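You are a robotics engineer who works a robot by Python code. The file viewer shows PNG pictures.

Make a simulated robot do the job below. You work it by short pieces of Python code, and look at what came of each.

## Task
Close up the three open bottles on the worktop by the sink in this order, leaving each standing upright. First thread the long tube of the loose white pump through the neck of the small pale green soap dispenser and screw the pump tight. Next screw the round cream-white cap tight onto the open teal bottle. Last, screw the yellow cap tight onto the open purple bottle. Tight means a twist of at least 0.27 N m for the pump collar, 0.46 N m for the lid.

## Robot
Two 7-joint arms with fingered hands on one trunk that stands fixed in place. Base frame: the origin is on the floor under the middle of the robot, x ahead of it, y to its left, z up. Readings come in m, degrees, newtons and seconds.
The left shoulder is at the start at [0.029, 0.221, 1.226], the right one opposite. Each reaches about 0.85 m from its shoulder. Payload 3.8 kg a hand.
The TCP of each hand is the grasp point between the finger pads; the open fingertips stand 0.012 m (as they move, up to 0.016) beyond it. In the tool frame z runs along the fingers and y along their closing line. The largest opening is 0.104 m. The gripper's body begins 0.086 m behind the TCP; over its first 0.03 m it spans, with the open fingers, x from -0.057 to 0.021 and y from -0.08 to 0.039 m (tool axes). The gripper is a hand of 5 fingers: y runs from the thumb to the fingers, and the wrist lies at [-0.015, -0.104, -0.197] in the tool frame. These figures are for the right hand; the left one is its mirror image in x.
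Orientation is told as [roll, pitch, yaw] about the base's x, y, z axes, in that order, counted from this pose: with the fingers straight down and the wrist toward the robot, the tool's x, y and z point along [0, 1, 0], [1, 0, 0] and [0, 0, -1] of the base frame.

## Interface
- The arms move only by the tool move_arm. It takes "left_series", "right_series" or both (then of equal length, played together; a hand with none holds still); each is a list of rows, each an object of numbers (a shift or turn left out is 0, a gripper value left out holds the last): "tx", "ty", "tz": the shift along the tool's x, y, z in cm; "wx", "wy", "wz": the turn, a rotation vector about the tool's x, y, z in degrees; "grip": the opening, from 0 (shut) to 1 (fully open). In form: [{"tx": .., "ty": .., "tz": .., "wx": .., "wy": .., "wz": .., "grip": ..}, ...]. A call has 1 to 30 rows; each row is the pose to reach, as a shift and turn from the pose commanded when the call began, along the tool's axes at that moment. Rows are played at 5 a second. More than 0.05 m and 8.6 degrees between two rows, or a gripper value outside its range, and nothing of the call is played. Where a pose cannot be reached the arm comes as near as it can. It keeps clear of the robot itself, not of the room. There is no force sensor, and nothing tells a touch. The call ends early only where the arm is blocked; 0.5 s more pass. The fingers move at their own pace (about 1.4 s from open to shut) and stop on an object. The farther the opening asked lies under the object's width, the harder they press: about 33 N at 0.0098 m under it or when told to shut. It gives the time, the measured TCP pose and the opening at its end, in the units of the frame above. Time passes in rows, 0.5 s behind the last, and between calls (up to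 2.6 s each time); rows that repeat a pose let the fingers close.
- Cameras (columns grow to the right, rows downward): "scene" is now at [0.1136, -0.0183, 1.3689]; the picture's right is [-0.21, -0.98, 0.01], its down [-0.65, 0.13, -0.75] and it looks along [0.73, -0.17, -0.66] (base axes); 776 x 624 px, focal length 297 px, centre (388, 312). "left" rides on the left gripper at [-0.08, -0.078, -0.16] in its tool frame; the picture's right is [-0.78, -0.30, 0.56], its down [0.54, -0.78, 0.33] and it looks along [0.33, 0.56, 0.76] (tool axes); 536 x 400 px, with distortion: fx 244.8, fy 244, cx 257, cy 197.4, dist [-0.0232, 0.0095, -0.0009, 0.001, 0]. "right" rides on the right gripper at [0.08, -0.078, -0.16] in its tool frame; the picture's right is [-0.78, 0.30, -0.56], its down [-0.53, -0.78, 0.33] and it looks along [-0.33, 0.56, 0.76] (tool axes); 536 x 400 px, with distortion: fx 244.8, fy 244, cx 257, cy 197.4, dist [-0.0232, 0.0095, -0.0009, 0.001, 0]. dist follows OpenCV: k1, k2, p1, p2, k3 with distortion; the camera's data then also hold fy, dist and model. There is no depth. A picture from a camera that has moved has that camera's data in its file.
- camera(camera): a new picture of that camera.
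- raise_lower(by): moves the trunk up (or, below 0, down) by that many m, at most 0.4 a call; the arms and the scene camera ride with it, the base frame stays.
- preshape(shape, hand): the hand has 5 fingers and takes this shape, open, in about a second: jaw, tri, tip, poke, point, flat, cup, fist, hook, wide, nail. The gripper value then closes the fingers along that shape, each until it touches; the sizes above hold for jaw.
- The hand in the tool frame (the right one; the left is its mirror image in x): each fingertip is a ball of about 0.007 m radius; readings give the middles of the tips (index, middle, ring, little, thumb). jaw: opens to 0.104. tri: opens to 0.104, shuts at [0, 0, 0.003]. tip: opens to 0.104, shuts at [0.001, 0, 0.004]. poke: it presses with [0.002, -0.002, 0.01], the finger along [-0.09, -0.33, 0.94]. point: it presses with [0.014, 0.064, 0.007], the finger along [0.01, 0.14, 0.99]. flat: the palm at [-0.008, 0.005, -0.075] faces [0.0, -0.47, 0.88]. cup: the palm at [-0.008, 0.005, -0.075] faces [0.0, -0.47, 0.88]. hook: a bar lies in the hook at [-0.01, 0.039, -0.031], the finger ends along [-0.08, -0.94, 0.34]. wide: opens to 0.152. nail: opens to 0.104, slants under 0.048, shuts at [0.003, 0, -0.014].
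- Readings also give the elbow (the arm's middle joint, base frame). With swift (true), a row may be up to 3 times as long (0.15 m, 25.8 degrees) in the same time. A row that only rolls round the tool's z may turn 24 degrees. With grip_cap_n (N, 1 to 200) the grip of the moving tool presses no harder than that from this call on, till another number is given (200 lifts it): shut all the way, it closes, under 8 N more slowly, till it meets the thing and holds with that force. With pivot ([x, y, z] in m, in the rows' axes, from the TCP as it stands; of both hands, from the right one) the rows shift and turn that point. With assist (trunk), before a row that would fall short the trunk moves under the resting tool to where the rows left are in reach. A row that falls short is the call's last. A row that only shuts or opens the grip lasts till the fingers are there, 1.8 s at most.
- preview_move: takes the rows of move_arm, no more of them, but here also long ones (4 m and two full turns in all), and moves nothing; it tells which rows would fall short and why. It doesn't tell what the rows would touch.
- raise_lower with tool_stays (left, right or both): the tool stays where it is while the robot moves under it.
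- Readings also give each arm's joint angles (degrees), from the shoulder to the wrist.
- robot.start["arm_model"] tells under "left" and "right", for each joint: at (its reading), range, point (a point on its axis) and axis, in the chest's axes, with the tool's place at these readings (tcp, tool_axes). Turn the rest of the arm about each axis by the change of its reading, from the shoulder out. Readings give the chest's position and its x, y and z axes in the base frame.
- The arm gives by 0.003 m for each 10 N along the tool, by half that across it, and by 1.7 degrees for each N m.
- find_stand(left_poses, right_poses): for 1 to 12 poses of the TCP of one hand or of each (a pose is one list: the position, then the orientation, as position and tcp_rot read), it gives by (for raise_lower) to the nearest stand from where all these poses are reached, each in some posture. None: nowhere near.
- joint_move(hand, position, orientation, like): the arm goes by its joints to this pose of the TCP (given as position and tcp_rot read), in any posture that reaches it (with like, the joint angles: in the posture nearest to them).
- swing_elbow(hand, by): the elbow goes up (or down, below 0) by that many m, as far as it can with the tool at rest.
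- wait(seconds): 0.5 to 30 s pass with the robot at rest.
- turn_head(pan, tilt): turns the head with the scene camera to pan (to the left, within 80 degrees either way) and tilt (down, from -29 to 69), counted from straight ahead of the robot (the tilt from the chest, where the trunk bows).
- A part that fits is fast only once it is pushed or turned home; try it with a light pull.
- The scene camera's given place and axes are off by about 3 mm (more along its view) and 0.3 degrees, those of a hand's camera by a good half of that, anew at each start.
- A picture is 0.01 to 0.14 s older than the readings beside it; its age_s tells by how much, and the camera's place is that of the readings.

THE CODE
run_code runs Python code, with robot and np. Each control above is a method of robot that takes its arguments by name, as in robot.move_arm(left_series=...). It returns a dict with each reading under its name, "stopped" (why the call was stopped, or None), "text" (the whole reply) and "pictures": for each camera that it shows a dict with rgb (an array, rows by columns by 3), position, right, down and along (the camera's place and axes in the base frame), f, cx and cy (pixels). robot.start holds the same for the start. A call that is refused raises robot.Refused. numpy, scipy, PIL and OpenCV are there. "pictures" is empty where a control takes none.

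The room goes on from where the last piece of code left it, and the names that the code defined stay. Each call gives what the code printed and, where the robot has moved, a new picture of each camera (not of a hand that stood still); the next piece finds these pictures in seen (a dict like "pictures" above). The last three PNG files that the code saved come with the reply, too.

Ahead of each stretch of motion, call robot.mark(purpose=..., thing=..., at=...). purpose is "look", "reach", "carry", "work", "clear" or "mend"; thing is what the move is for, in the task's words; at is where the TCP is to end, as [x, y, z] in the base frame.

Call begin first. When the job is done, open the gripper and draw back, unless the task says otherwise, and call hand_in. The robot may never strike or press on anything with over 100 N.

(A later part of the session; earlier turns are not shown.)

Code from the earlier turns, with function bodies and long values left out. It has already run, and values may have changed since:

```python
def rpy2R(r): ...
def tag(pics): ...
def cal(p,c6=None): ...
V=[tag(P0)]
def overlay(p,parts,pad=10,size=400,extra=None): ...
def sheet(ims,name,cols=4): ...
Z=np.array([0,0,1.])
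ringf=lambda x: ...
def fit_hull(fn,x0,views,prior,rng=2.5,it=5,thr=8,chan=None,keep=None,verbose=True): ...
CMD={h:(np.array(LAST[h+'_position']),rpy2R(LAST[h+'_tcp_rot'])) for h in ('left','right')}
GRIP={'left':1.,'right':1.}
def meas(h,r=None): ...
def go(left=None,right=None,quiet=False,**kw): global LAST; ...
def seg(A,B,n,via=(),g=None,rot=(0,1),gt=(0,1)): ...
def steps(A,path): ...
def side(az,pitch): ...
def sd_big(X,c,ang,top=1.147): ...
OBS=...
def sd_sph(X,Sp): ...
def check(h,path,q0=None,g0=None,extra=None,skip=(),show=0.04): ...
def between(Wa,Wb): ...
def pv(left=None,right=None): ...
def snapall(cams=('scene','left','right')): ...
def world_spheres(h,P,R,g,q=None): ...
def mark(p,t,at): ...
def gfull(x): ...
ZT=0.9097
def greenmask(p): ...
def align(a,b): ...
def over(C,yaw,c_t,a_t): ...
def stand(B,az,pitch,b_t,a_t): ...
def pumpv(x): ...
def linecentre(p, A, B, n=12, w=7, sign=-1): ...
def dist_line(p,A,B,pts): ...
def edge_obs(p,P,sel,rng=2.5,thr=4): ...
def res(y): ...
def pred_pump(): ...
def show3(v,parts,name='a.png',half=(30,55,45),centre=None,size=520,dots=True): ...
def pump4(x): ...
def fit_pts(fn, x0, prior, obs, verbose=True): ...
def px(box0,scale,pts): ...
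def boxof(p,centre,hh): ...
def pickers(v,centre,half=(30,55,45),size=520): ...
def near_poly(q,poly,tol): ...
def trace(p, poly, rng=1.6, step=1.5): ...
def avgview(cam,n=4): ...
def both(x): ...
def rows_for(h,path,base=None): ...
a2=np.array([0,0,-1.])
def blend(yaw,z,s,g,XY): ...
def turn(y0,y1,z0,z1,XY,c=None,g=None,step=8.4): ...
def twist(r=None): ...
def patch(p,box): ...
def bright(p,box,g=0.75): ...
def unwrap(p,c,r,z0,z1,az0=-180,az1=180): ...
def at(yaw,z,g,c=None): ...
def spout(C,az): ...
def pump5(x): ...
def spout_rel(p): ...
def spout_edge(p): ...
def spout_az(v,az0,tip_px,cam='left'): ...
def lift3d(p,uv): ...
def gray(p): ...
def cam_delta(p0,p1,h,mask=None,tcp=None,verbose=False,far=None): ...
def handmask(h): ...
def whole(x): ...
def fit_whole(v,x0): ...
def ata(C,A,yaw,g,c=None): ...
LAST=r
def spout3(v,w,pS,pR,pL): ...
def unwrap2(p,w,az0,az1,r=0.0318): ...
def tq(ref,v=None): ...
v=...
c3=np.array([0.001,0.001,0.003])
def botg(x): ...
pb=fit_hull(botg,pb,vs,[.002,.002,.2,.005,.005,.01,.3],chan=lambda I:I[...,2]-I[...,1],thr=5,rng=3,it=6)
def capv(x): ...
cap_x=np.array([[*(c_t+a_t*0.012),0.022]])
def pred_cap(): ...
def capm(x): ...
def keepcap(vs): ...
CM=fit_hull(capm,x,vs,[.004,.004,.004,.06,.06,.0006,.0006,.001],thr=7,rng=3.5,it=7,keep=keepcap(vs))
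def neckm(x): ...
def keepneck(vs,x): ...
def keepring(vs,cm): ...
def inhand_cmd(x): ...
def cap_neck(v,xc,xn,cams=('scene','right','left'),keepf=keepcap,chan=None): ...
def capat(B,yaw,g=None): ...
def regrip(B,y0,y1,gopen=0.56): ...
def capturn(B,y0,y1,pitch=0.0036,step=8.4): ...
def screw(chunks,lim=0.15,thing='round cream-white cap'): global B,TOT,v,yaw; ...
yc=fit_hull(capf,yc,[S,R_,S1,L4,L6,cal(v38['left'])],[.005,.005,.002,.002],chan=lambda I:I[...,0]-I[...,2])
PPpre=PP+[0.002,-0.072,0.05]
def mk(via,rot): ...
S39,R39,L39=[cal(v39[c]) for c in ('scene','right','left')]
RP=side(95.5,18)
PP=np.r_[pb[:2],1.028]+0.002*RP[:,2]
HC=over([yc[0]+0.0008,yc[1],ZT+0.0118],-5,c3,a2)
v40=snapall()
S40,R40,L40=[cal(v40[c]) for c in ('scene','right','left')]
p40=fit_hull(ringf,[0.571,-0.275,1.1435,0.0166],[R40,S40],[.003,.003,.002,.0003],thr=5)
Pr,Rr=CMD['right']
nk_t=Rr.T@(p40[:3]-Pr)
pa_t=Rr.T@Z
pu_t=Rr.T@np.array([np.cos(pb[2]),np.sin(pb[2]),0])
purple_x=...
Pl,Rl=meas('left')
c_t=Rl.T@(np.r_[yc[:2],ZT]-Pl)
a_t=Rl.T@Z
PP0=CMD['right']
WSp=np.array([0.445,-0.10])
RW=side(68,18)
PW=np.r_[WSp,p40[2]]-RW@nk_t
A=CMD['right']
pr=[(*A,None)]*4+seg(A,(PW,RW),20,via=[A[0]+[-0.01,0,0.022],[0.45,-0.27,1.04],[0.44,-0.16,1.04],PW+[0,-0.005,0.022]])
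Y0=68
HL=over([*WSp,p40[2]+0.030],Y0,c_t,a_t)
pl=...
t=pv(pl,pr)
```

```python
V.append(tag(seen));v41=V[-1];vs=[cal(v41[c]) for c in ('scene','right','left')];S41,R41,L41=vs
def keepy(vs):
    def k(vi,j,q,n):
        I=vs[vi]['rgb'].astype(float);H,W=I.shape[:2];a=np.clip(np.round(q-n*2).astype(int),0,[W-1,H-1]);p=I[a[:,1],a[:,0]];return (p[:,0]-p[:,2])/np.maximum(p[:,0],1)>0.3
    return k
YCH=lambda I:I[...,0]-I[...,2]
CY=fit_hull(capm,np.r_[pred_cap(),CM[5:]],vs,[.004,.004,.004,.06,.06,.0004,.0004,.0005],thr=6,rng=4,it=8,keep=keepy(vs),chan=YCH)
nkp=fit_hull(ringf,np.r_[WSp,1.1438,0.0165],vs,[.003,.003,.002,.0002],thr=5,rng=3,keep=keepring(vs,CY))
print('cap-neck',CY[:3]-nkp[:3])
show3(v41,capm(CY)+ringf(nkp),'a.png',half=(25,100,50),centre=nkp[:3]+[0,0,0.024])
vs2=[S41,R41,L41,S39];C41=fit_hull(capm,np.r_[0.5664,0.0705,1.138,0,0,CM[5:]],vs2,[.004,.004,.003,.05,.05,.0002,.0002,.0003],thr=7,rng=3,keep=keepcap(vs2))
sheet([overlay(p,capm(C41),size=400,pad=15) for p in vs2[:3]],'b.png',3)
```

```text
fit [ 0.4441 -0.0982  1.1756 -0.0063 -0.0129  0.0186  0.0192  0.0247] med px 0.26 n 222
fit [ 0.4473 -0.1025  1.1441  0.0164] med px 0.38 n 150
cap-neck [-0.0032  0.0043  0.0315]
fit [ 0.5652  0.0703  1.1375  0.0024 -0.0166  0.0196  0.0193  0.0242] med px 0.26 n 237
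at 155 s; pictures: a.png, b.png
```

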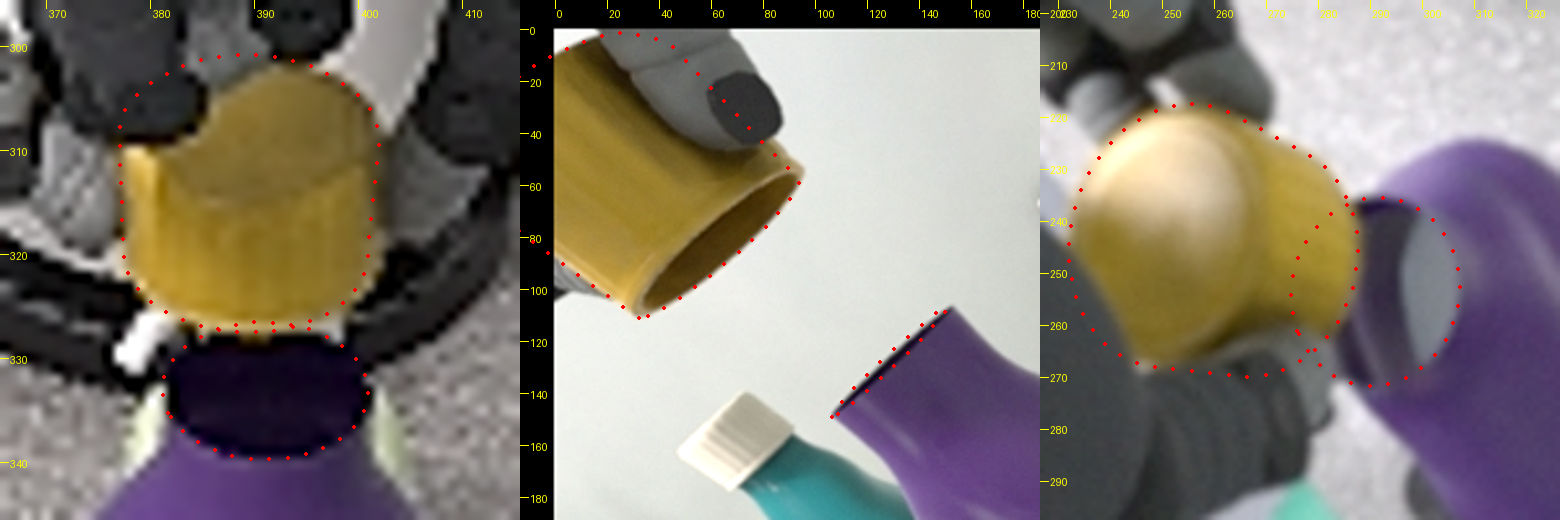

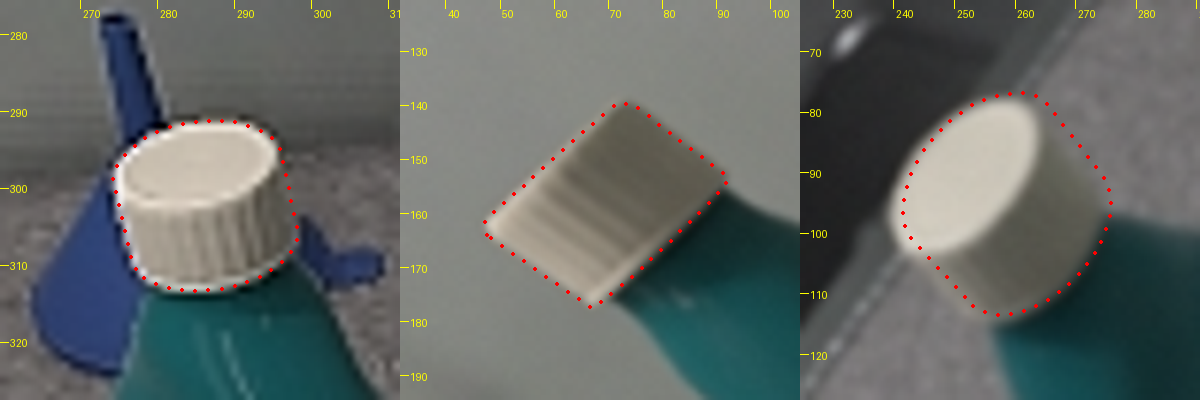

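```python
NK=nkp[:3].copy();c_t,a_t=inhand_cmd(CY);print(c_t,a_t)
pl=[(*over(NK+[0,0,h],Y0,c_t,a_t),None) for h in (0.026,0.021,0.0185)]
mark('carry','yellow cap',pl[-1][0]);r=go(pl)
def ycap(v,h):
    vs=[cal(v[c]) for c in ('scene','right','left')]
    C=fit_hull(capm,np.r_[NK+[0,0,h],0,0,CY[5:]],vs,[.003,.003,.003,.05,.05,.0002,.0002,.0003],thr=6,rng=3.5,it=7,keep=keepy(vs),chan=YCH);return C,vs
v42=snapall();C42,vs=ycap(v42,0.0185)
n42=fit_hull(ringf,nkp,vs,[.002,.002,.002,.0002],thr=5,rng=2,keep=keepring(vs,C42));print('cap-neck',C42[:3]-n42[:3],C42[:3]-NK)
show3(v42,capm(C42)+ringf(n42),'a.png',half=(25,90,50),centre=nkp[:3]+[0,0,0.018])
```

```text
[0.0033 0.0021 0.0141] [-0.0025 -0.0161 -0.9999]
t 155.6 stopped None
left [ 0.4498 -0.1055  1.1773] [-0.2, 0.8, 68.2] open 0.0308 err mm [ 0.2 -0.1  0.6] deg [ 0.09 -0.1   0.2 ] q [104.4, -15.8, -99.0, 59.7, 84.5, -114.0, 137.8]
right [ 0.4428 -0.0998  1.0273] [71.9, -0.1, -22.2] open 0.0479 err mm [-0.5 -0.6 -0.1] deg [-0.13 -0.06 -0.2 ] q [-10.5, 43.5, -22.3, 119.5, 9.4, -14.1, 103.9]
fit [ 0.4464 -0.103   1.1637  0.0005  0.0124  0.0193  0.0191  0.024 ] med px 0.26 n 281
fit [ 0.4464 -0.103   1.1439  0.0165] med px 0.44 n 133
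cap-neck [0.     0.0001 0.0198] [-0.0009 -0.0005  0.0196]
at 156 s; pictures: scene, left, a.png
```

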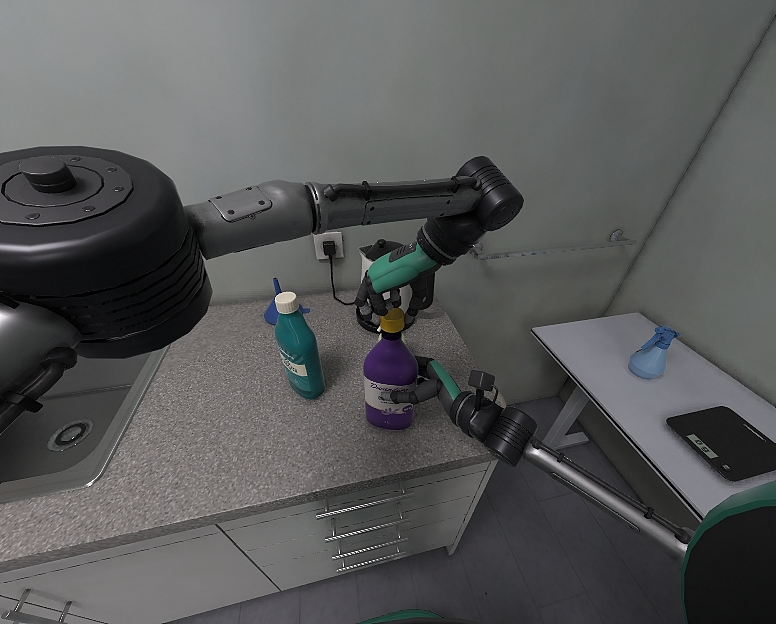

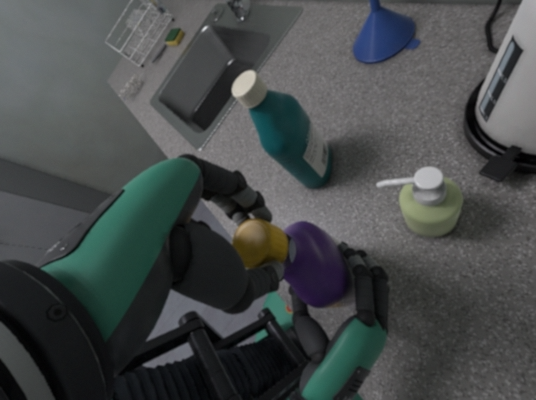

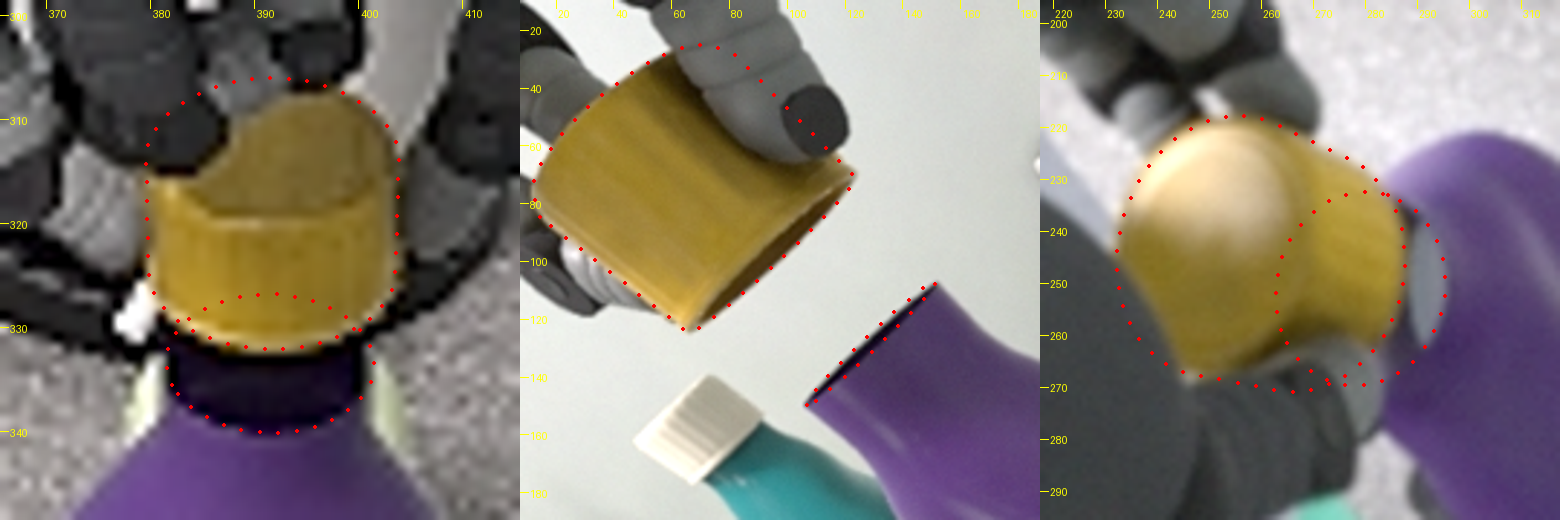

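```python
NK=n42[:3].copy();x=C42.copy();x[3:5]*=0.5;c_t,a_t=inhand_cmd(x);vref=v42
mark('work','yellow cap',over(NK+[0,0,-0.0055],Y0,c_t,a_t)[0])
r=go([(*over(NK+[0,0,h],Y0,c_t,a_t),None) for h in (0.017,0.014,0.0105,0.006)])
if (meas('left')[0]-CMD['left'][0])[2]<0.003:
    r=go([(*over(NK+[0,0,h],Y0,c_t,a_t),None) for h in (0.002,-0.002,-0.0045,-0.006)]);h=-0.006
else: h=0.006
v43=snapall();C43,vs=ycap(v43,h+(meas('left')[0]-CMD['left'][0])[2]);print('cap-neck',C43[:3]-NK)
show3(v43,capm(C43)+ringf(n42),'a.png',half=(25,90,50),centre=nkp[:3]+[0,0,0.01])
```

```text
t 156.8 stopped None
left [ 0.4488 -0.1042  1.164 ] [-0.2, 0.8, 68.2] open 0.0308 err mm [-0.8  1.4  1.1] deg [-0.26 -0.08  0.2 ] q [103.1, -15.8, -99.7, 60.1, 83.8, -113.1, 138.6]
right [ 0.4429 -0.0998  1.0273] [71.9, -0.1, -22.2] open 0.0479 err mm [-0.4 -0.6 -0.1] deg [-0.13 -0.06 -0.2 ] q [-10.5, 43.6, -22.3, 119.6, 9.4, -14.1, 103.9]
t 158.0 stopped None
left [ 0.4485 -0.1044  1.1549] [0.0, 0.6, 68.3] open 0.0302 err mm [-1.1  1.2  4. ] deg [-0.    0.03  0.3 ] q [100.1, -15.7, -98.4, 60.3, 80.4, -113.8, 139.1]
right [ 0.4426 -0.0997  1.0274] [71.9, -0.1, -22.2] open 0.0479 err mm [-0.7 -0.5  0. ] deg [-0.13 -0.06 -0.2 ] q [-10.4, 43.4, -22.6, 119.0, 9.3, -13.8, 103.8]
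fit [ 0.4459 -0.1002  1.1396 -0.0052 -0.0329  0.0187  0.019   0.0263] med px 0.22 n 207
cap-neck [-0.0005  0.0028 -0.0043]
at 158 s; pictures: scene, left, a.png
```

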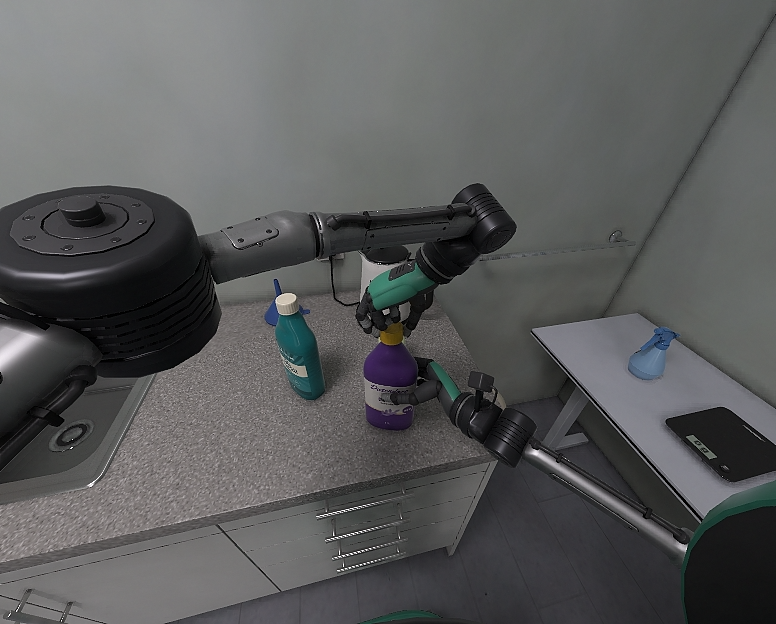

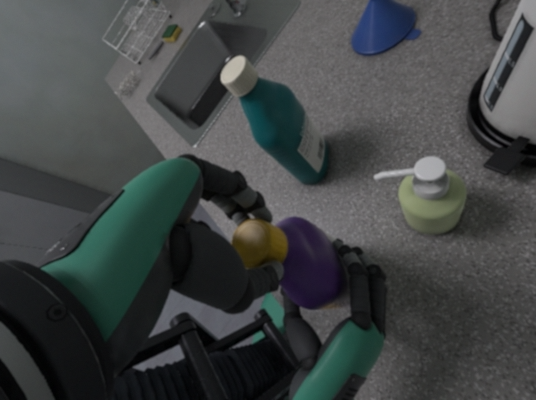

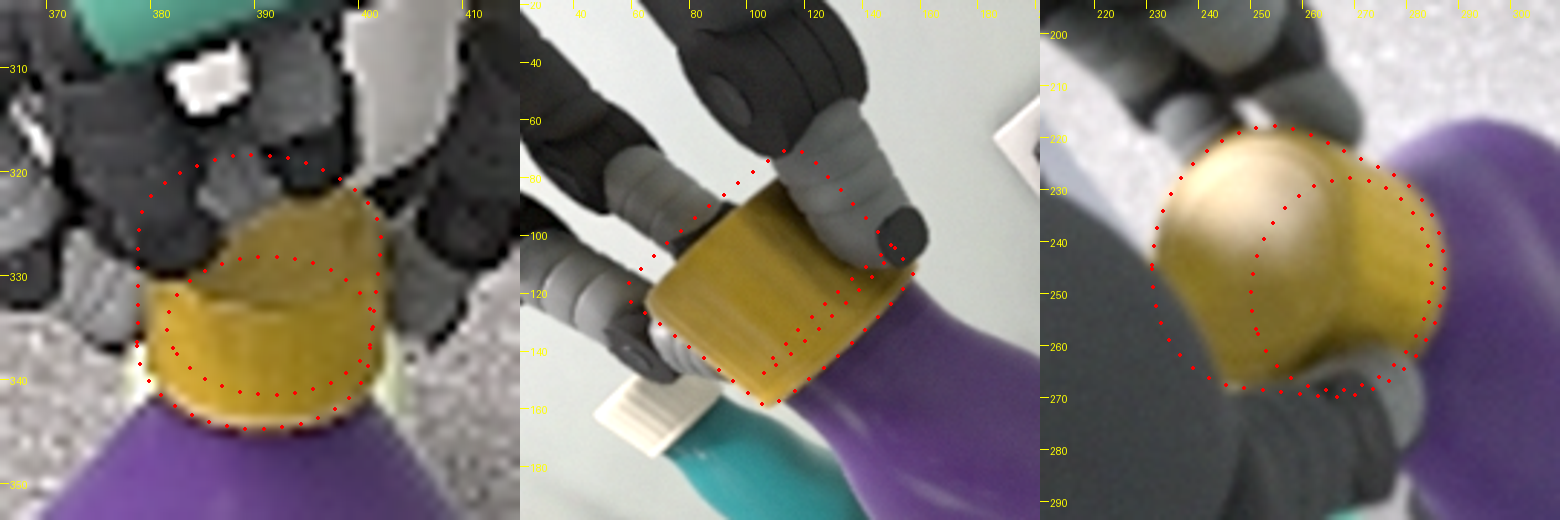

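```python
NK[:2]=[0.4463,-0.1025];P_,R__=CMD['left'];c_t=R__.T@(np.r_[NK[:2],NK[2]-0.006]-P_);print(c_t)
ys=Y0-230*np.array([0.022]+list(np.linspace(0.056,0.978,27))+[1.0])
pl=[(*over(NK+[0,0,-0.0058-0.002*(Y0-y)/230],y,c_t,a_t),None) for y in ys]
Wl,ql=check('left',pl);between(Wl,[world_spheres('right',*meas('right'),0.5,LAST['right_joint angles'])])
print(steps(CMD['left'],pl));t=pv(pl);print(t)
mR=handmask('right');mR[:285,:300]=0;OBS['purple']=lambda X:sd_big(X,NK,np.radians(68))
if t==['every row is in reach']:
    mark('work','yellow cap',pl[-1][0]);r=go(pl);print(r['left_fingertips'])
    v44=snapall();print(tq(vref,v44))
    C44,vs=ycap(v44,-0.0055);print('cap-neck',C44[:3]-NK)
    show3(v44,capm(C44)+ringf(n42),'a.png',half=(25,90,50),centre=nkp[:3]+[0,0,0.01])
```

```text
[0.0042 0.0018 0.0129]
left ik worst 0.0000 q [  89.  -15.  -79.   28.  112. -111. -113.] {}
hand-hand 0.0784 27
(np.float64(0.0006), np.float64(8.2))
['every row is in reach']
t 164.2 stopped None
left [ 0.4454 -0.0975  1.1526] [0.3, 0.0, -161.7] open 0.0278 err mm [-1.2  0.5  3.5] deg [-0.49  0.46  0.3 ] q [91.1, -13.6, -85.2, 29.4, 120.1, -108.9, -112.2]
right [ 0.4426 -0.0997  1.0295] [72.0, -0.1, -22.3] open 0.0479 err mm [-0.7 -0.5  2.1] deg [-0.04 -0.09 -0.3 ] q [-10.5, 43.5, -22.3, 119.3, 9.4, -14.0, 103.9]
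[[-0.0092, 0.0215, 0.003], [0.0093, 0.0253, 0.0037], [0.0249, -0.0042, -0.0656], [0.0372, -0.0053, -0.0707], [-0.0007, -0.0202, 0.002]]
(array([-0.27, -0.76,  0.16,  0.03,  0.08, -0.09]), np.float64(0.05))
fit [ 0.4434 -0.1048  1.137  -0.0019 -0.0141  0.0189  0.0194  0.0239] med px 0.28 n 219
cap-neck [-0.0029 -0.0023 -0.0069]
at 164 s; pictures: scene, left, a.png
```

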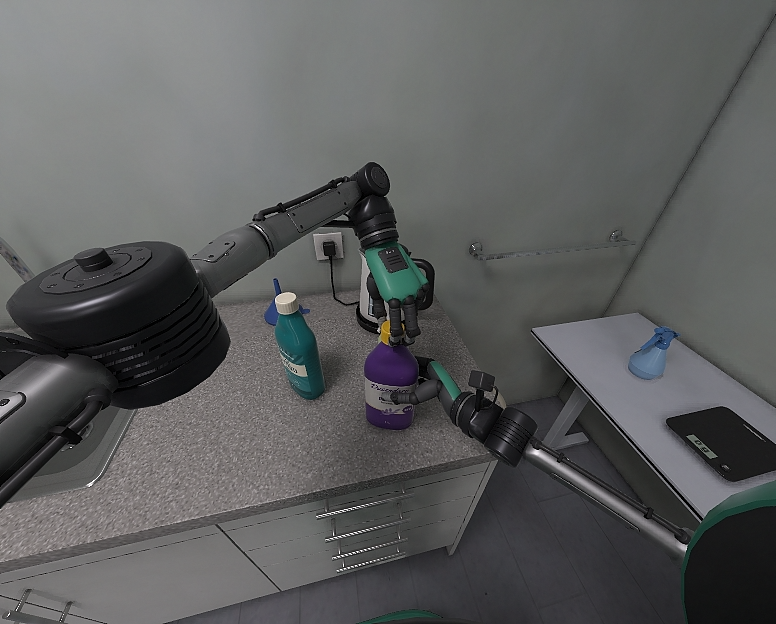

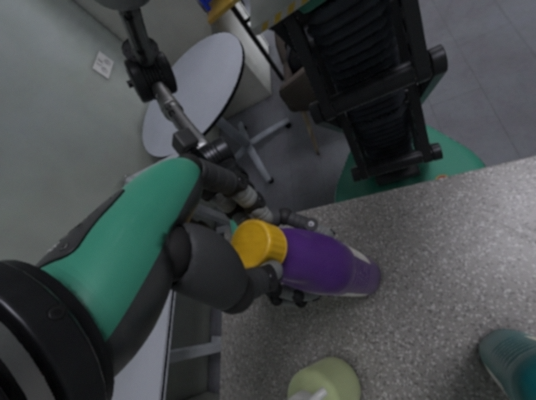

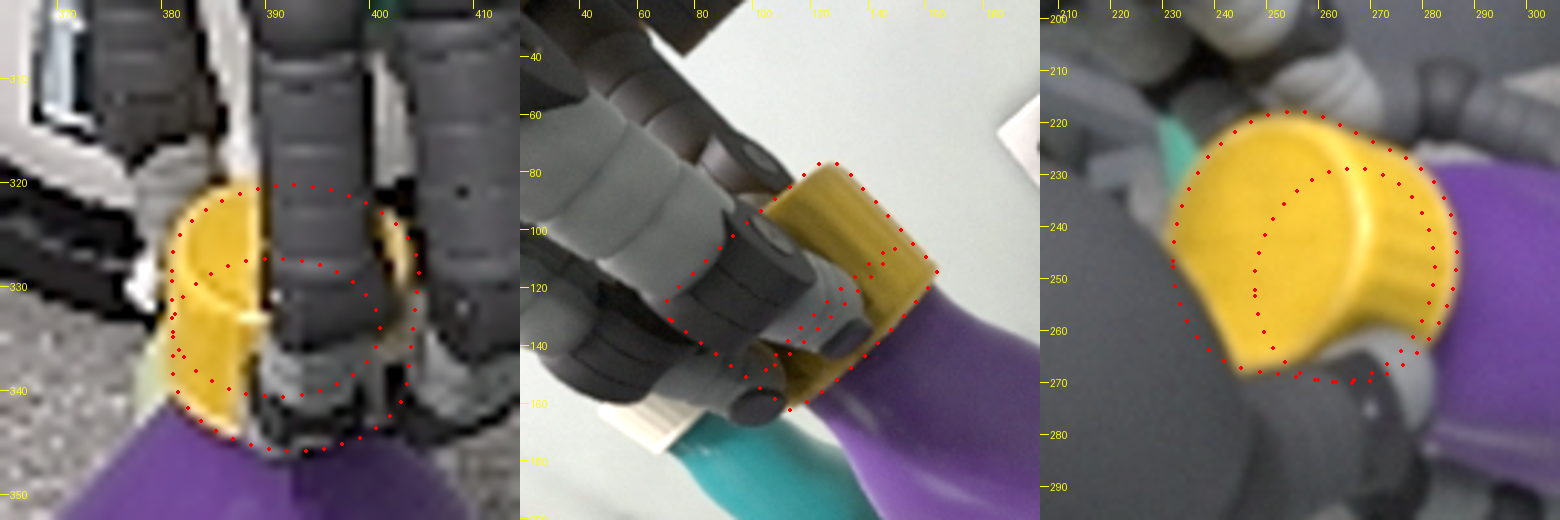

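```python
B=np.array([0.4452,-0.1032,1.1380]);cK=np.array([0.002,0.001,0.0145])
pl=regrip(B,-162,30);t=pv(pl);print(len(pl),t)
if t==['every row is in reach']:
    mark('reach','yellow cap',pl[-1][0]);r=go(pl);print(r['left_fingertips'],tq(vref));yaw=30;TOT=230
    screw([50,34,34,34,34],thing='yellow cap')
    show3(v,[],'a.png',half=(25,90,50),centre=nkp[:3]+[0,0,0.008])
```

```text
16 ['every row is in reach']
t 168.9 stopped None
left [ 0.446  -0.1055  1.1548] [-0.2, 0.0, 30.1] open 0.0262 err mm [ 0.7 -0.1  2.3] deg [-0.17 -0.1   0.1 ] q [112.2, -4.3, -106.8, 85.8, 80.2, -90.9, 118.2]
right [ 0.443  -0.0992  1.0292] [71.9, -0.2, -22.0] open 0.048 err mm [-0.3  0.   1.8] deg [-0.17 -0.15 -0.  ] q [-10.5, 43.6, -22.2, 119.5, 9.6, -13.9, 103.6]
[[-0.0082, 0.0209, 0.0039], [0.0082, 0.0226, 0.0042], [0.025, -0.0059, -0.0639], [0.0358, -0.0069, -0.0694], [-0.0011, -0.0232, 0.0029]] (array([-0.1 , -0.59, -0.01, -0.09, -0.12,  0.06]), np.float64(-0.03))
280 -20 (array([ 0.46, -1.42,  0.06, -0.19, -0.24, -0.58]), np.float64(0.34)) [0.5, -0.7] [ 0.9 -0.3  1.9] [[-0.0082, 0.0209, 0.0039], [0.012, 0.0193, 0.0032], [-0.0104, -0.0205, 0.0025]]
at 171 s; pictures: scene, left, a.png
```

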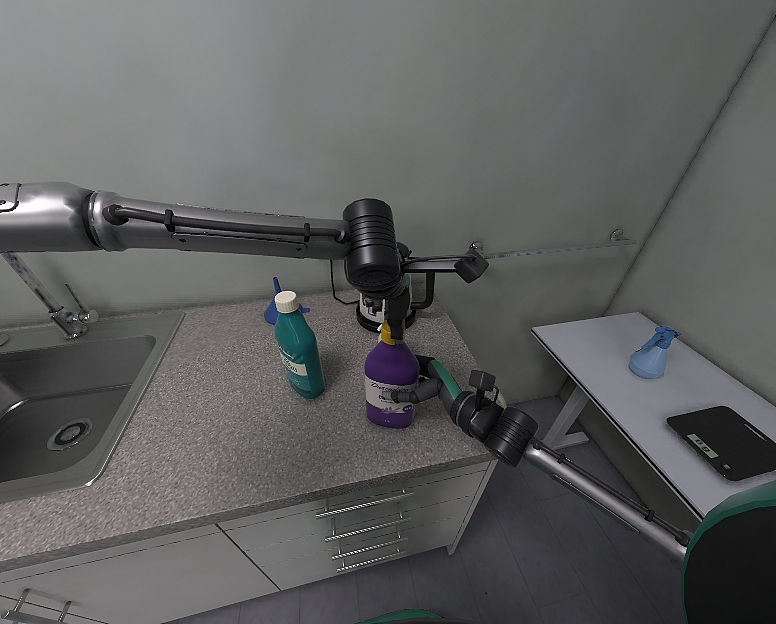

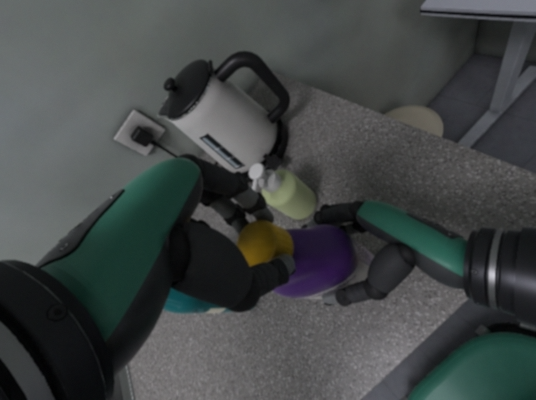

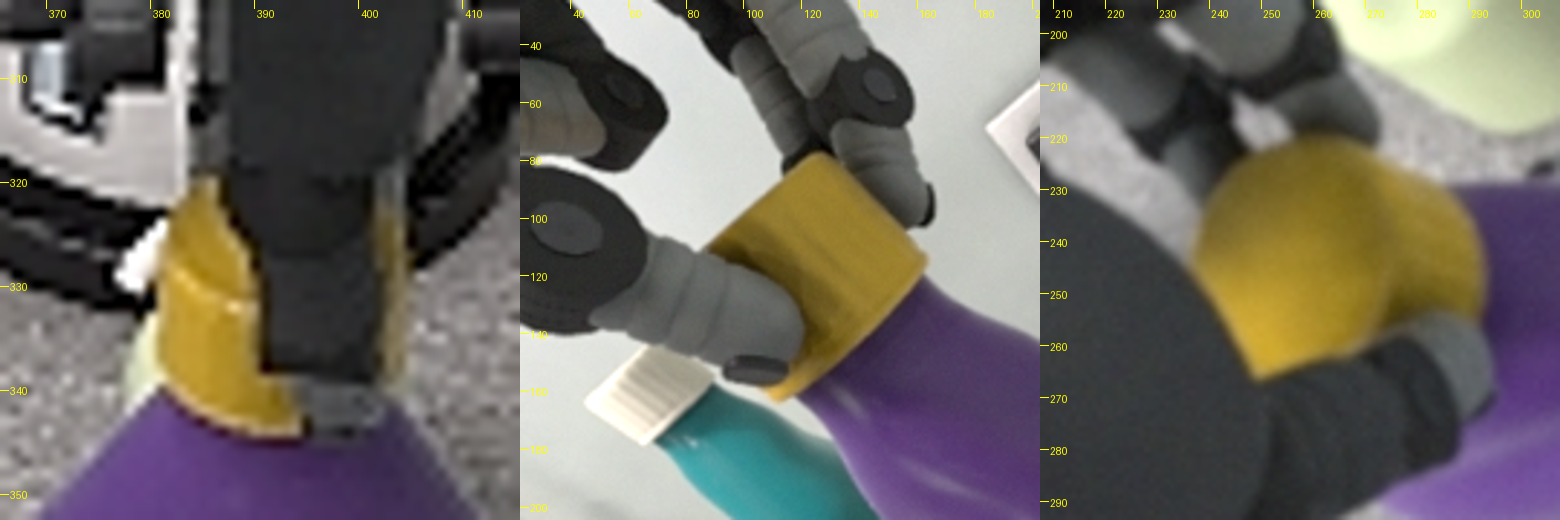

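```python
screw([16,14,12],lim=0.6,thing='yellow cap')
show3(v,[],'a.png',half=(25,90,50),centre=nkp[:3]+[0,0,0.008])
```

```text
296 -36 (array([ 0.99, -1.31, -0.67, -0.23, -0.23, -1.21]), np.float64(0.71)) [1.2, -1.3] [0.7 0.5 0.2] [[-0.0094, 0.0212, 0.0041], [0.012, 0.021, 0.0032], [-0.0104, -0.0205, 0.0025]]
at 172 s; pictures: scene, left, a.png
```

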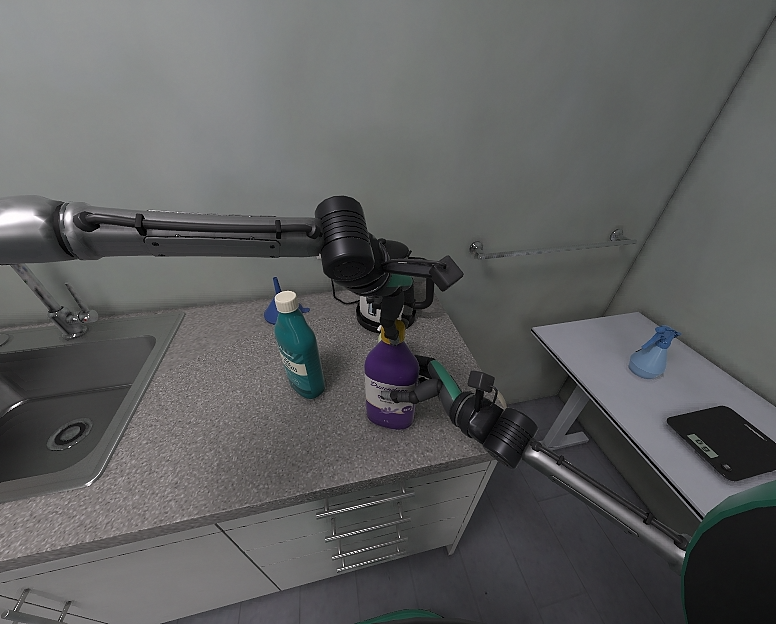

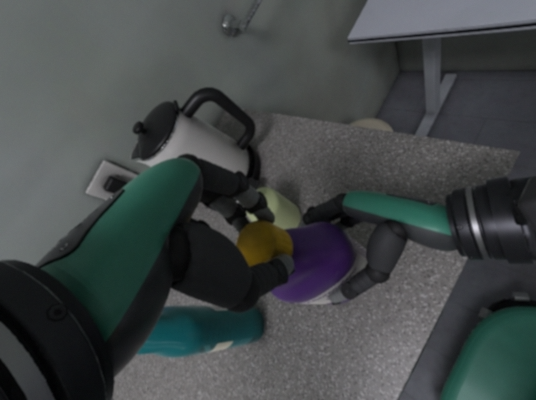

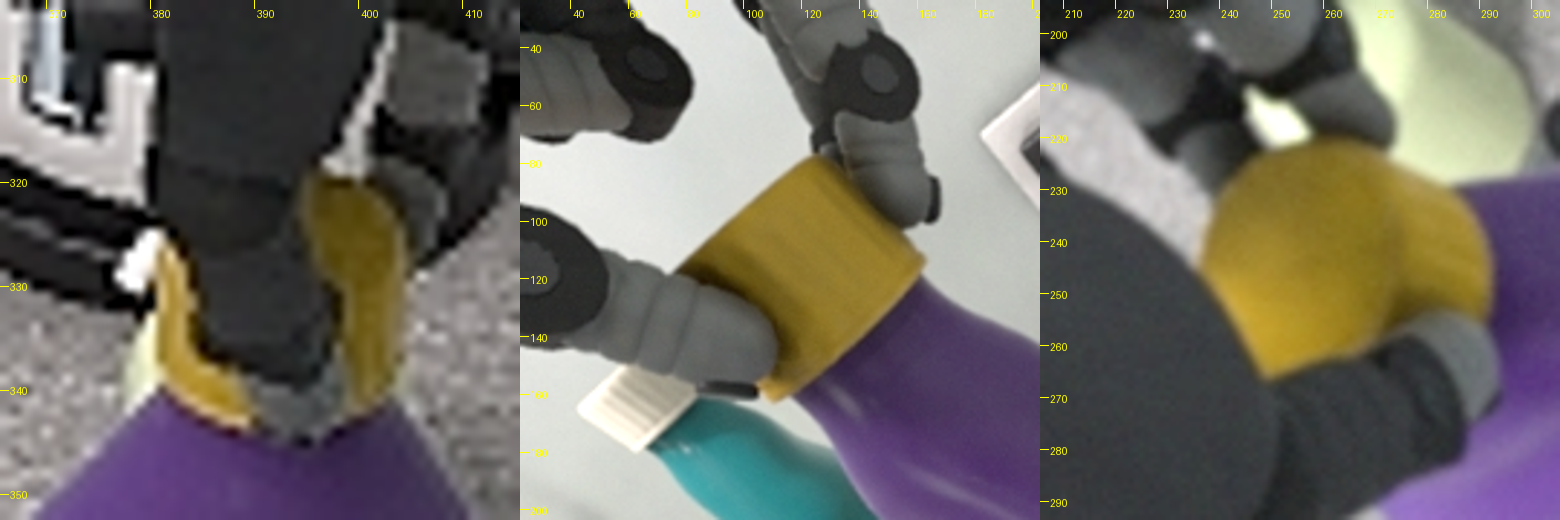

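```python
import inspect
print(CMD['left'][0], CMD['right'][0], GRIP)
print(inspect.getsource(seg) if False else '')
print(meas('left')[0], meas('right')[0])
print(CMD['left'][1].round(3))
print(PP0[0], PPpre if not isinstance(PPpre,tuple) else PPpre[0], PW)
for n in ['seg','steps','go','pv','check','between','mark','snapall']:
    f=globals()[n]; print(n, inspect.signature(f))
print(OBS.keys())
```

```text
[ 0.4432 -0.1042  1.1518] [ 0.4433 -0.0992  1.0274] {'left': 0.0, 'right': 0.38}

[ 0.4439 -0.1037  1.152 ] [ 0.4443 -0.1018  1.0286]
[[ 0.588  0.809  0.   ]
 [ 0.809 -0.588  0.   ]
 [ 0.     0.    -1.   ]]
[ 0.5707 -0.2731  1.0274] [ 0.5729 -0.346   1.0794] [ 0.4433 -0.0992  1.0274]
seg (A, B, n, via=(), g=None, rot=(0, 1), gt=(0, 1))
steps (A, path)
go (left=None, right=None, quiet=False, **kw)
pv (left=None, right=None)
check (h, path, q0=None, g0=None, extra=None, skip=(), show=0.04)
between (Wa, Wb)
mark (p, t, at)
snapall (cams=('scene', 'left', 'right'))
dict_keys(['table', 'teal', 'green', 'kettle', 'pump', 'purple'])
at 172 s; pictures: none, as the robot has not moved
```

```python
P0,R0=CMD['left']
rel=[(P0,R0,0.3),(P0,R0,0.56)]
up=[(P0+np.array([0,0,0.02]),R0,0.58),(P0+np.array([0,0,0.05]),R0,0.62)]
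A=(up[-1][0],R0)
Rend=rpy2R(0,0,-20) if True else R0
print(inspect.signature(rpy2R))
```

```text
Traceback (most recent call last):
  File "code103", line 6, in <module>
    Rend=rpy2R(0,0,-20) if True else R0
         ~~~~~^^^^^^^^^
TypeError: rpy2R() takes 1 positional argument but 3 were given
at 172 s; pictures: none, as the robot has not moved
```

```python
print((rpy2R([0,0,-36])-R0).round(3))
Rend=rpy2R([0,0,-25])
B=(np.array([0.38,0.13,1.27]),Rend)
back=seg(A,B,10,via=[np.array([0.43,-0.07,1.245])],g=(0.62,1.0))
print(back[0][2],back[-1][2])
pathL=up+back
print(steps(CMD['left'],pathL))
print(pv(left=rel+pathL))
Wl,q=check('left',pathL,skip=('purple',))
for p in pathL: print(p[0].round(3),p[2])
```

```text
[[ 0.363 -0.5    0.   ]
 [-0.5   -0.363  0.   ]
 [ 0.     0.     0.   ]]
0.64432 1.0
(np.float64(0.0368), np.float64(3.1))
['every row is in reach']
left ik worst 0.0000 q [100.  66. -75. 121. 108. -71.  -3.] {}
[ 0.443 -0.104  1.172] 0.58
[ 0.443 -0.104  1.202] 0.62
[ 0.441 -0.099  1.207] 0.64432
[ 0.438 -0.09   1.215] 0.67776
[ 0.434 -0.076  1.223] 0.71804
[ 0.428 -0.055  1.232] 0.76288
[ 0.421 -0.029  1.24 ] 0.81
[0.412 0.003 1.249] 0.8571200000000001
[0.403 0.038 1.256] 0.9019600000000001
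[0.394 0.073 1.262] 0.94224
[0.386 0.105 1.267] 0.97568
[0.38 0.13 1.27] 1.0
at 172 s; pictures: scene
```

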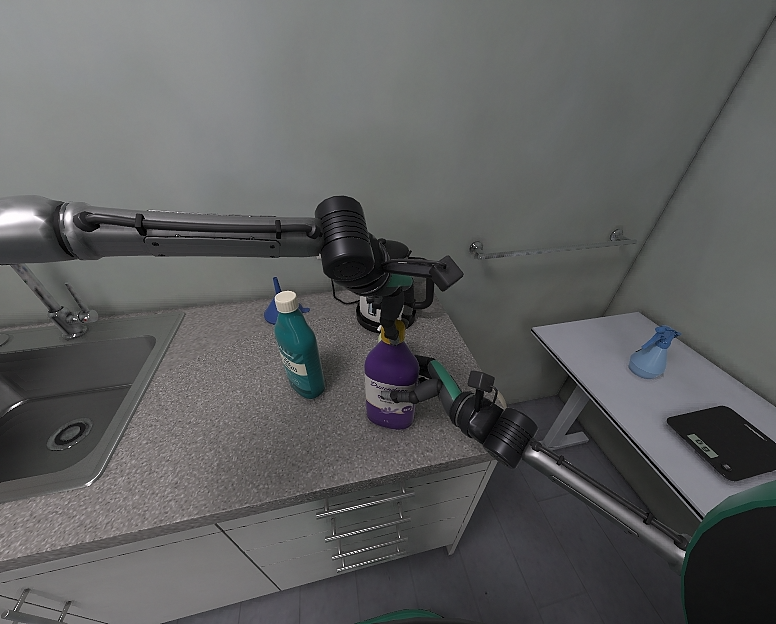

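```python
import types
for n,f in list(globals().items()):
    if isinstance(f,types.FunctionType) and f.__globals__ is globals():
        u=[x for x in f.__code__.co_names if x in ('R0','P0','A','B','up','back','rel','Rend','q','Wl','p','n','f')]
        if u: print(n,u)
R0=np.array([[0,1,0],[1,0,0],[0,0,-1.]])
PLc,RLc=CMD['left']
print((rpy2R([0,0,-36])-RLc).round(3))
print(meas('left')[1].round(3))
```

```text
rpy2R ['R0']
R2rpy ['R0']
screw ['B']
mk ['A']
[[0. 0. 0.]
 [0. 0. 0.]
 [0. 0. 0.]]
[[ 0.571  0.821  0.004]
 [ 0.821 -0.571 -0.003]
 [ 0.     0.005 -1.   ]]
at 172 s; pictures: none, as the robot has not moved
```

```python
relL=[(PLc,RLc,0.3),(PLc,RLc,0.56)]
upL=[(PLc+np.array([0,0,0.02]),RLc,0.58),(PLc+np.array([0,0,0.05]),RLc,0.62)]
AL=(upL[-1][0],RLc)
BL=(np.array([0.38,0.13,1.27]),rpy2R([0,0,-36]))
backL=seg(AL,BL,9,via=[np.array([0.43,-0.07,1.245])],g=(0.62,1.0))
pathL=upL+backL
print(steps(CMD['left'],pathL))
print(pv(left=relL+pathL))
WL,qL=check('left',pathL,skip=('purple',),show=0.1)
print(qL)
carry=seg(CMD['right'],PP0,20,via=[PW+np.array([0,-0.005,0.022]),np.array([0.44,-0.16,1.04]),np.array([0.45,-0.27,1.04]),PP0[0]+np.array([-0.01,0,0.022])])
print(steps(CMD['right'],carry))
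print(pv(right=carry))
WR,qR=check('right',carry,extra=purple_x,skip=('purple',),show=0.1)
for p in carry: print(p[0].round(3),p[2])
```

```text
(np.float64(0.0412), np.float64(0.0))
['every row is in reach']
left ik worst 0.0000 q [108.  67. -81. 129.  93. -72.  30.] {}
[108.1168  67.0687 -81.3497 128.9943  93.447  -72.0319  29.7913]
(np.float64(0.0201), np.float64(1.7))
['every row is in reach']
right ik worst 0.0000 q [ 62.  50. -88.  47.   1.  57. 145.] {'table': (0.0051, 19, 83), 'green': (0.0573, 19, 81), 'kettle': (0.0914, 19, 83), 'pump': (0.073, 19, 79)}
[ 0.443 -0.1    1.03 ] None
[ 0.443 -0.103  1.033] None
[ 0.443 -0.107  1.036] None
[ 0.443 -0.114  1.038] None
[ 0.444 -0.124  1.04 ] None
[ 0.445 -0.137  1.041] None
[ 0.448 -0.152  1.042] None
[ 0.452 -0.169  1.042] None
[ 0.458 -0.187  1.042] None
[ 0.467 -0.205  1.042] None
[ 0.478 -0.222  1.042] None
[ 0.49  -0.237  1.042] None
[ 0.505 -0.249  1.042] None
[ 0.519 -0.259  1.041] None
[ 0.534 -0.265  1.04 ] None
[ 0.546 -0.269  1.038] None
[ 0.556 -0.272  1.036] None
[ 0.564 -0.273  1.033] None
[ 0.569 -0.273  1.03 ] None
[ 0.571 -0.273  1.027] None
at 172 s; pictures: scene
```

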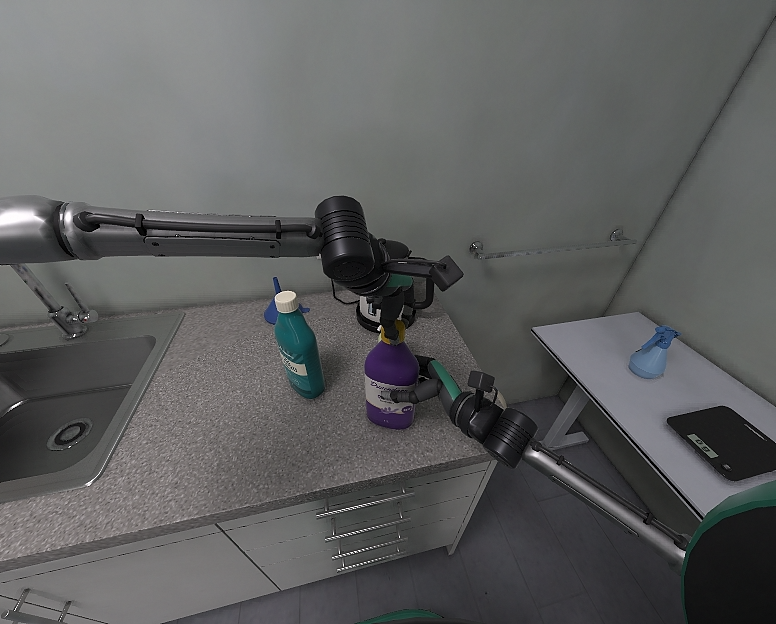

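```python
mark('clear','yellow cap',BL[0])
r=go(left=relL+pathL)
print(meas('left')[0],meas('right')[0])
```

```text
t 175.8 stopped None
left [0.3805 0.1305 1.2702] [0.1, 0.1, -36.0] open 0.102 err mm [0.5 0.5 0.2] deg [ 0.14  0.02 -0.  ] q [116.4, 67.1, -90.9, 129.0, 94.8, -68.6, 29.7]
right [ 0.4438 -0.1013  1.029 ] [72.0, 0.0, -22.1] open 0.0478 err mm [ 0.5 -2.1  1.6] deg [-0.   0.  -0.1] q [-10.5, 43.4, -22.4, 119.0, 9.5, -13.5, 103.5]
[0.3805 0.1305 1.2702] [ 0.4438 -0.1013  1.029 ]
at 176 s; pictures: scene, left
```

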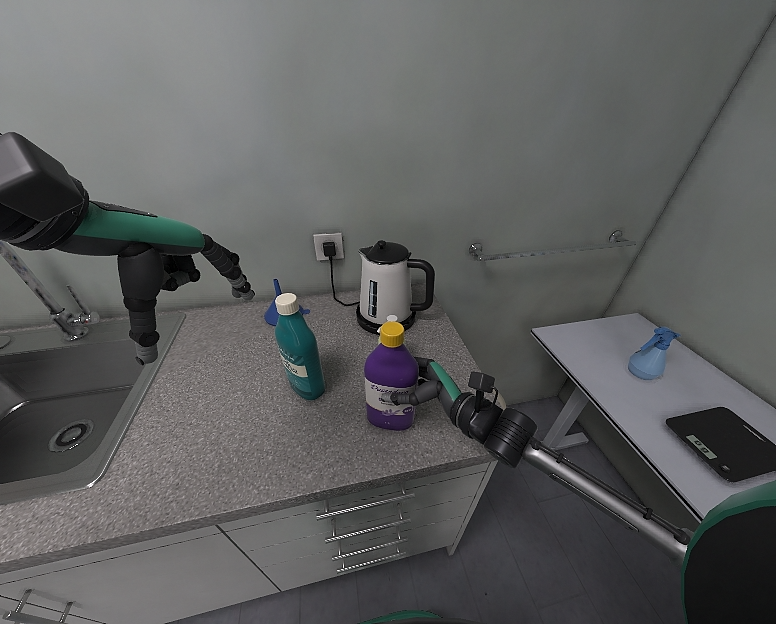

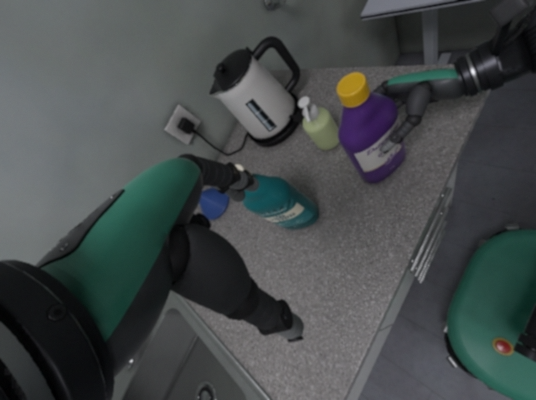

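```python
from PIL import Image
im=Image.fromarray(seen['scene']['rgb']).crop((330,280,570,490)).resize((960,840),Image.BICUBIC); im.save('z1.png')
im=Image.fromarray(seen['left']['rgb']).crop((280,20,536,220)).resize((1024,800),Image.BICUBIC); im.save('z2.png')
Image.fromarray(robot.start['pictures']['scene']['rgb']).save('z3.png')
```

```text
at 176 s; pictures: z1.png, z2.png, z3.png
```

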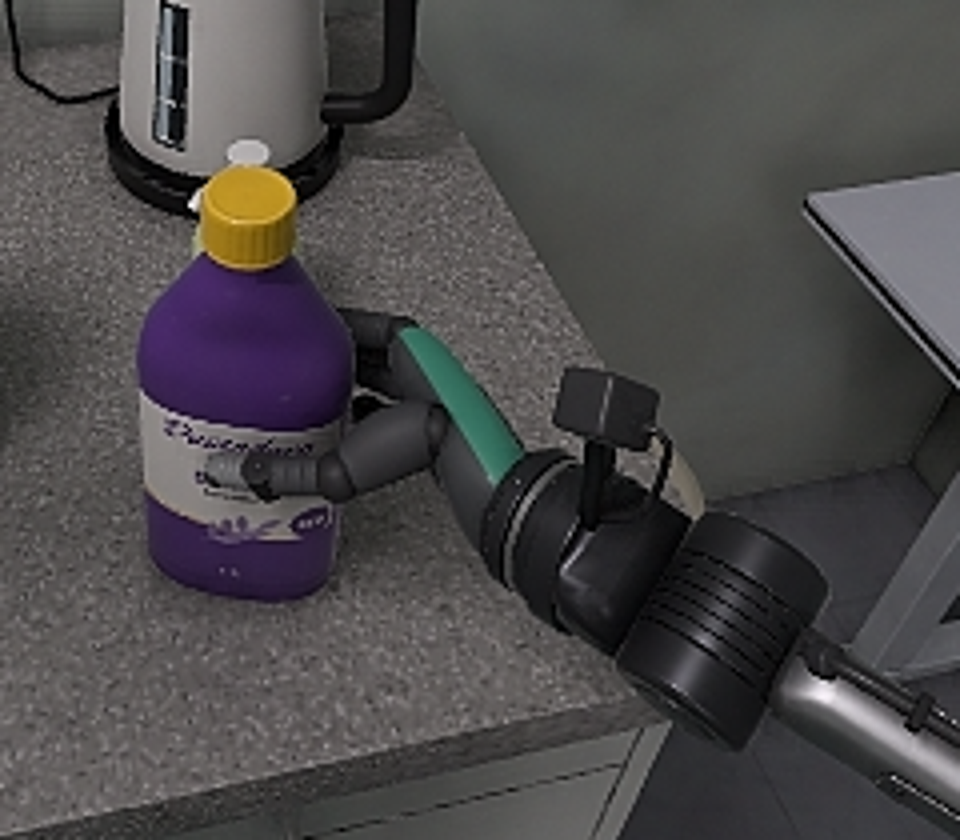

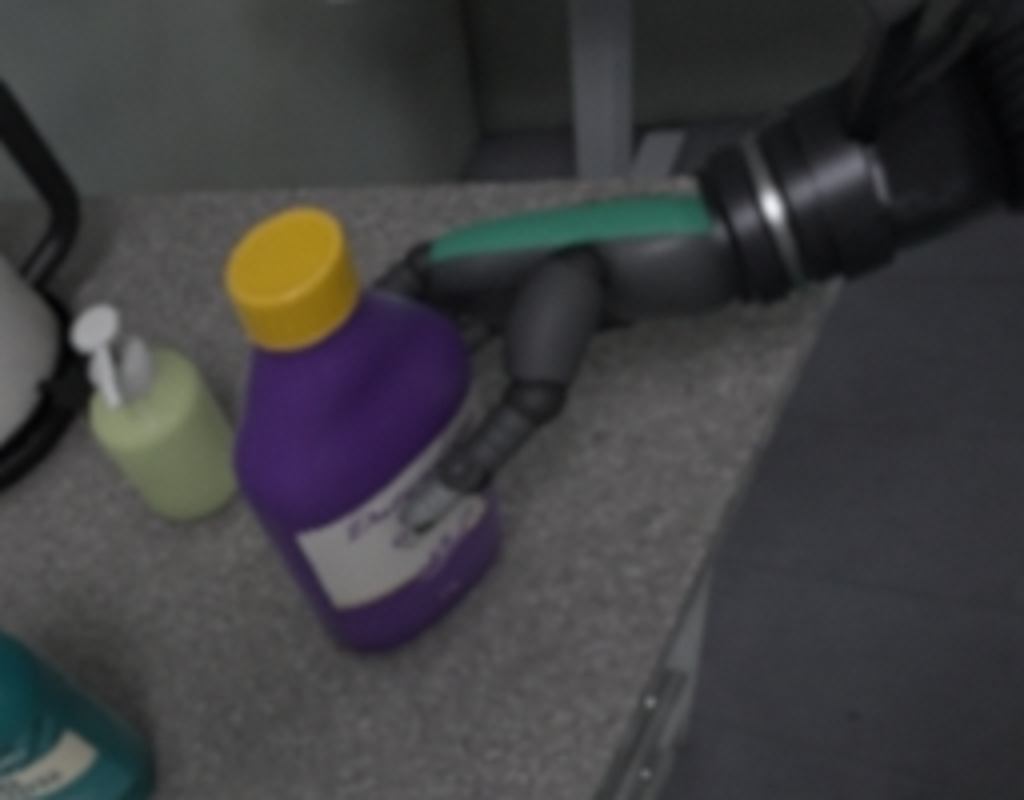

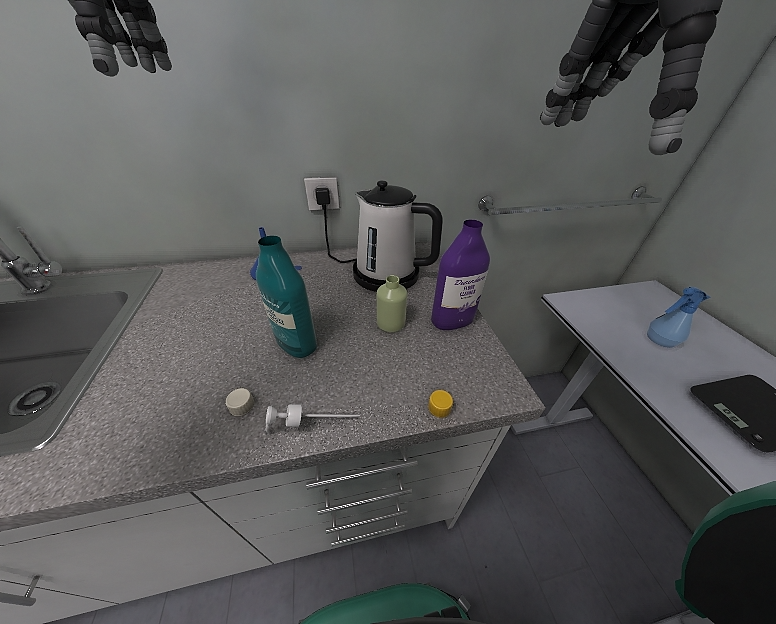

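```python
PPe=(PP0[0]+np.array([0,0,0.0008]),PP0[1])
carry=seg(CMD['right'],PPe,18,via=[PW+np.array([0,-0.005,0.026]),np.array([0.44,-0.16,1.044]),np.array([0.45,-0.27,1.044]),PP0[0]+np.array([-0.01,0,0.026])])
print(steps(CMD['right'],carry)); 
res=pv(right=carry); print(res)
assert res==['every row is in reach']
mark('carry','purple bottle',PPe[0])
r=go(right=carry)
```

```text
(np.float64(0.0223), np.float64(1.9))
['every row is in reach']
t 179.7 stopped None
left [0.3806 0.131  1.2706] [0.1, 0.1, -36.0] open 0.102 err mm [0.6 1.  0.6] deg [ 0.14  0.02 -0.  ] q [116.4, 67.0, -90.8, 129.0, 94.8, -68.7, 29.7]
right [ 0.5706 -0.2731  1.0284] [72.2, 0.0, 5.7] open 0.0478 err mm [-0.1  0.   0.2] deg [0.2  0.02 0.2 ] q [54.7, 48.7, -73.5, 45.5, -11.4, 58.9, 149.3]
at 180 s; pictures: scene, right
```

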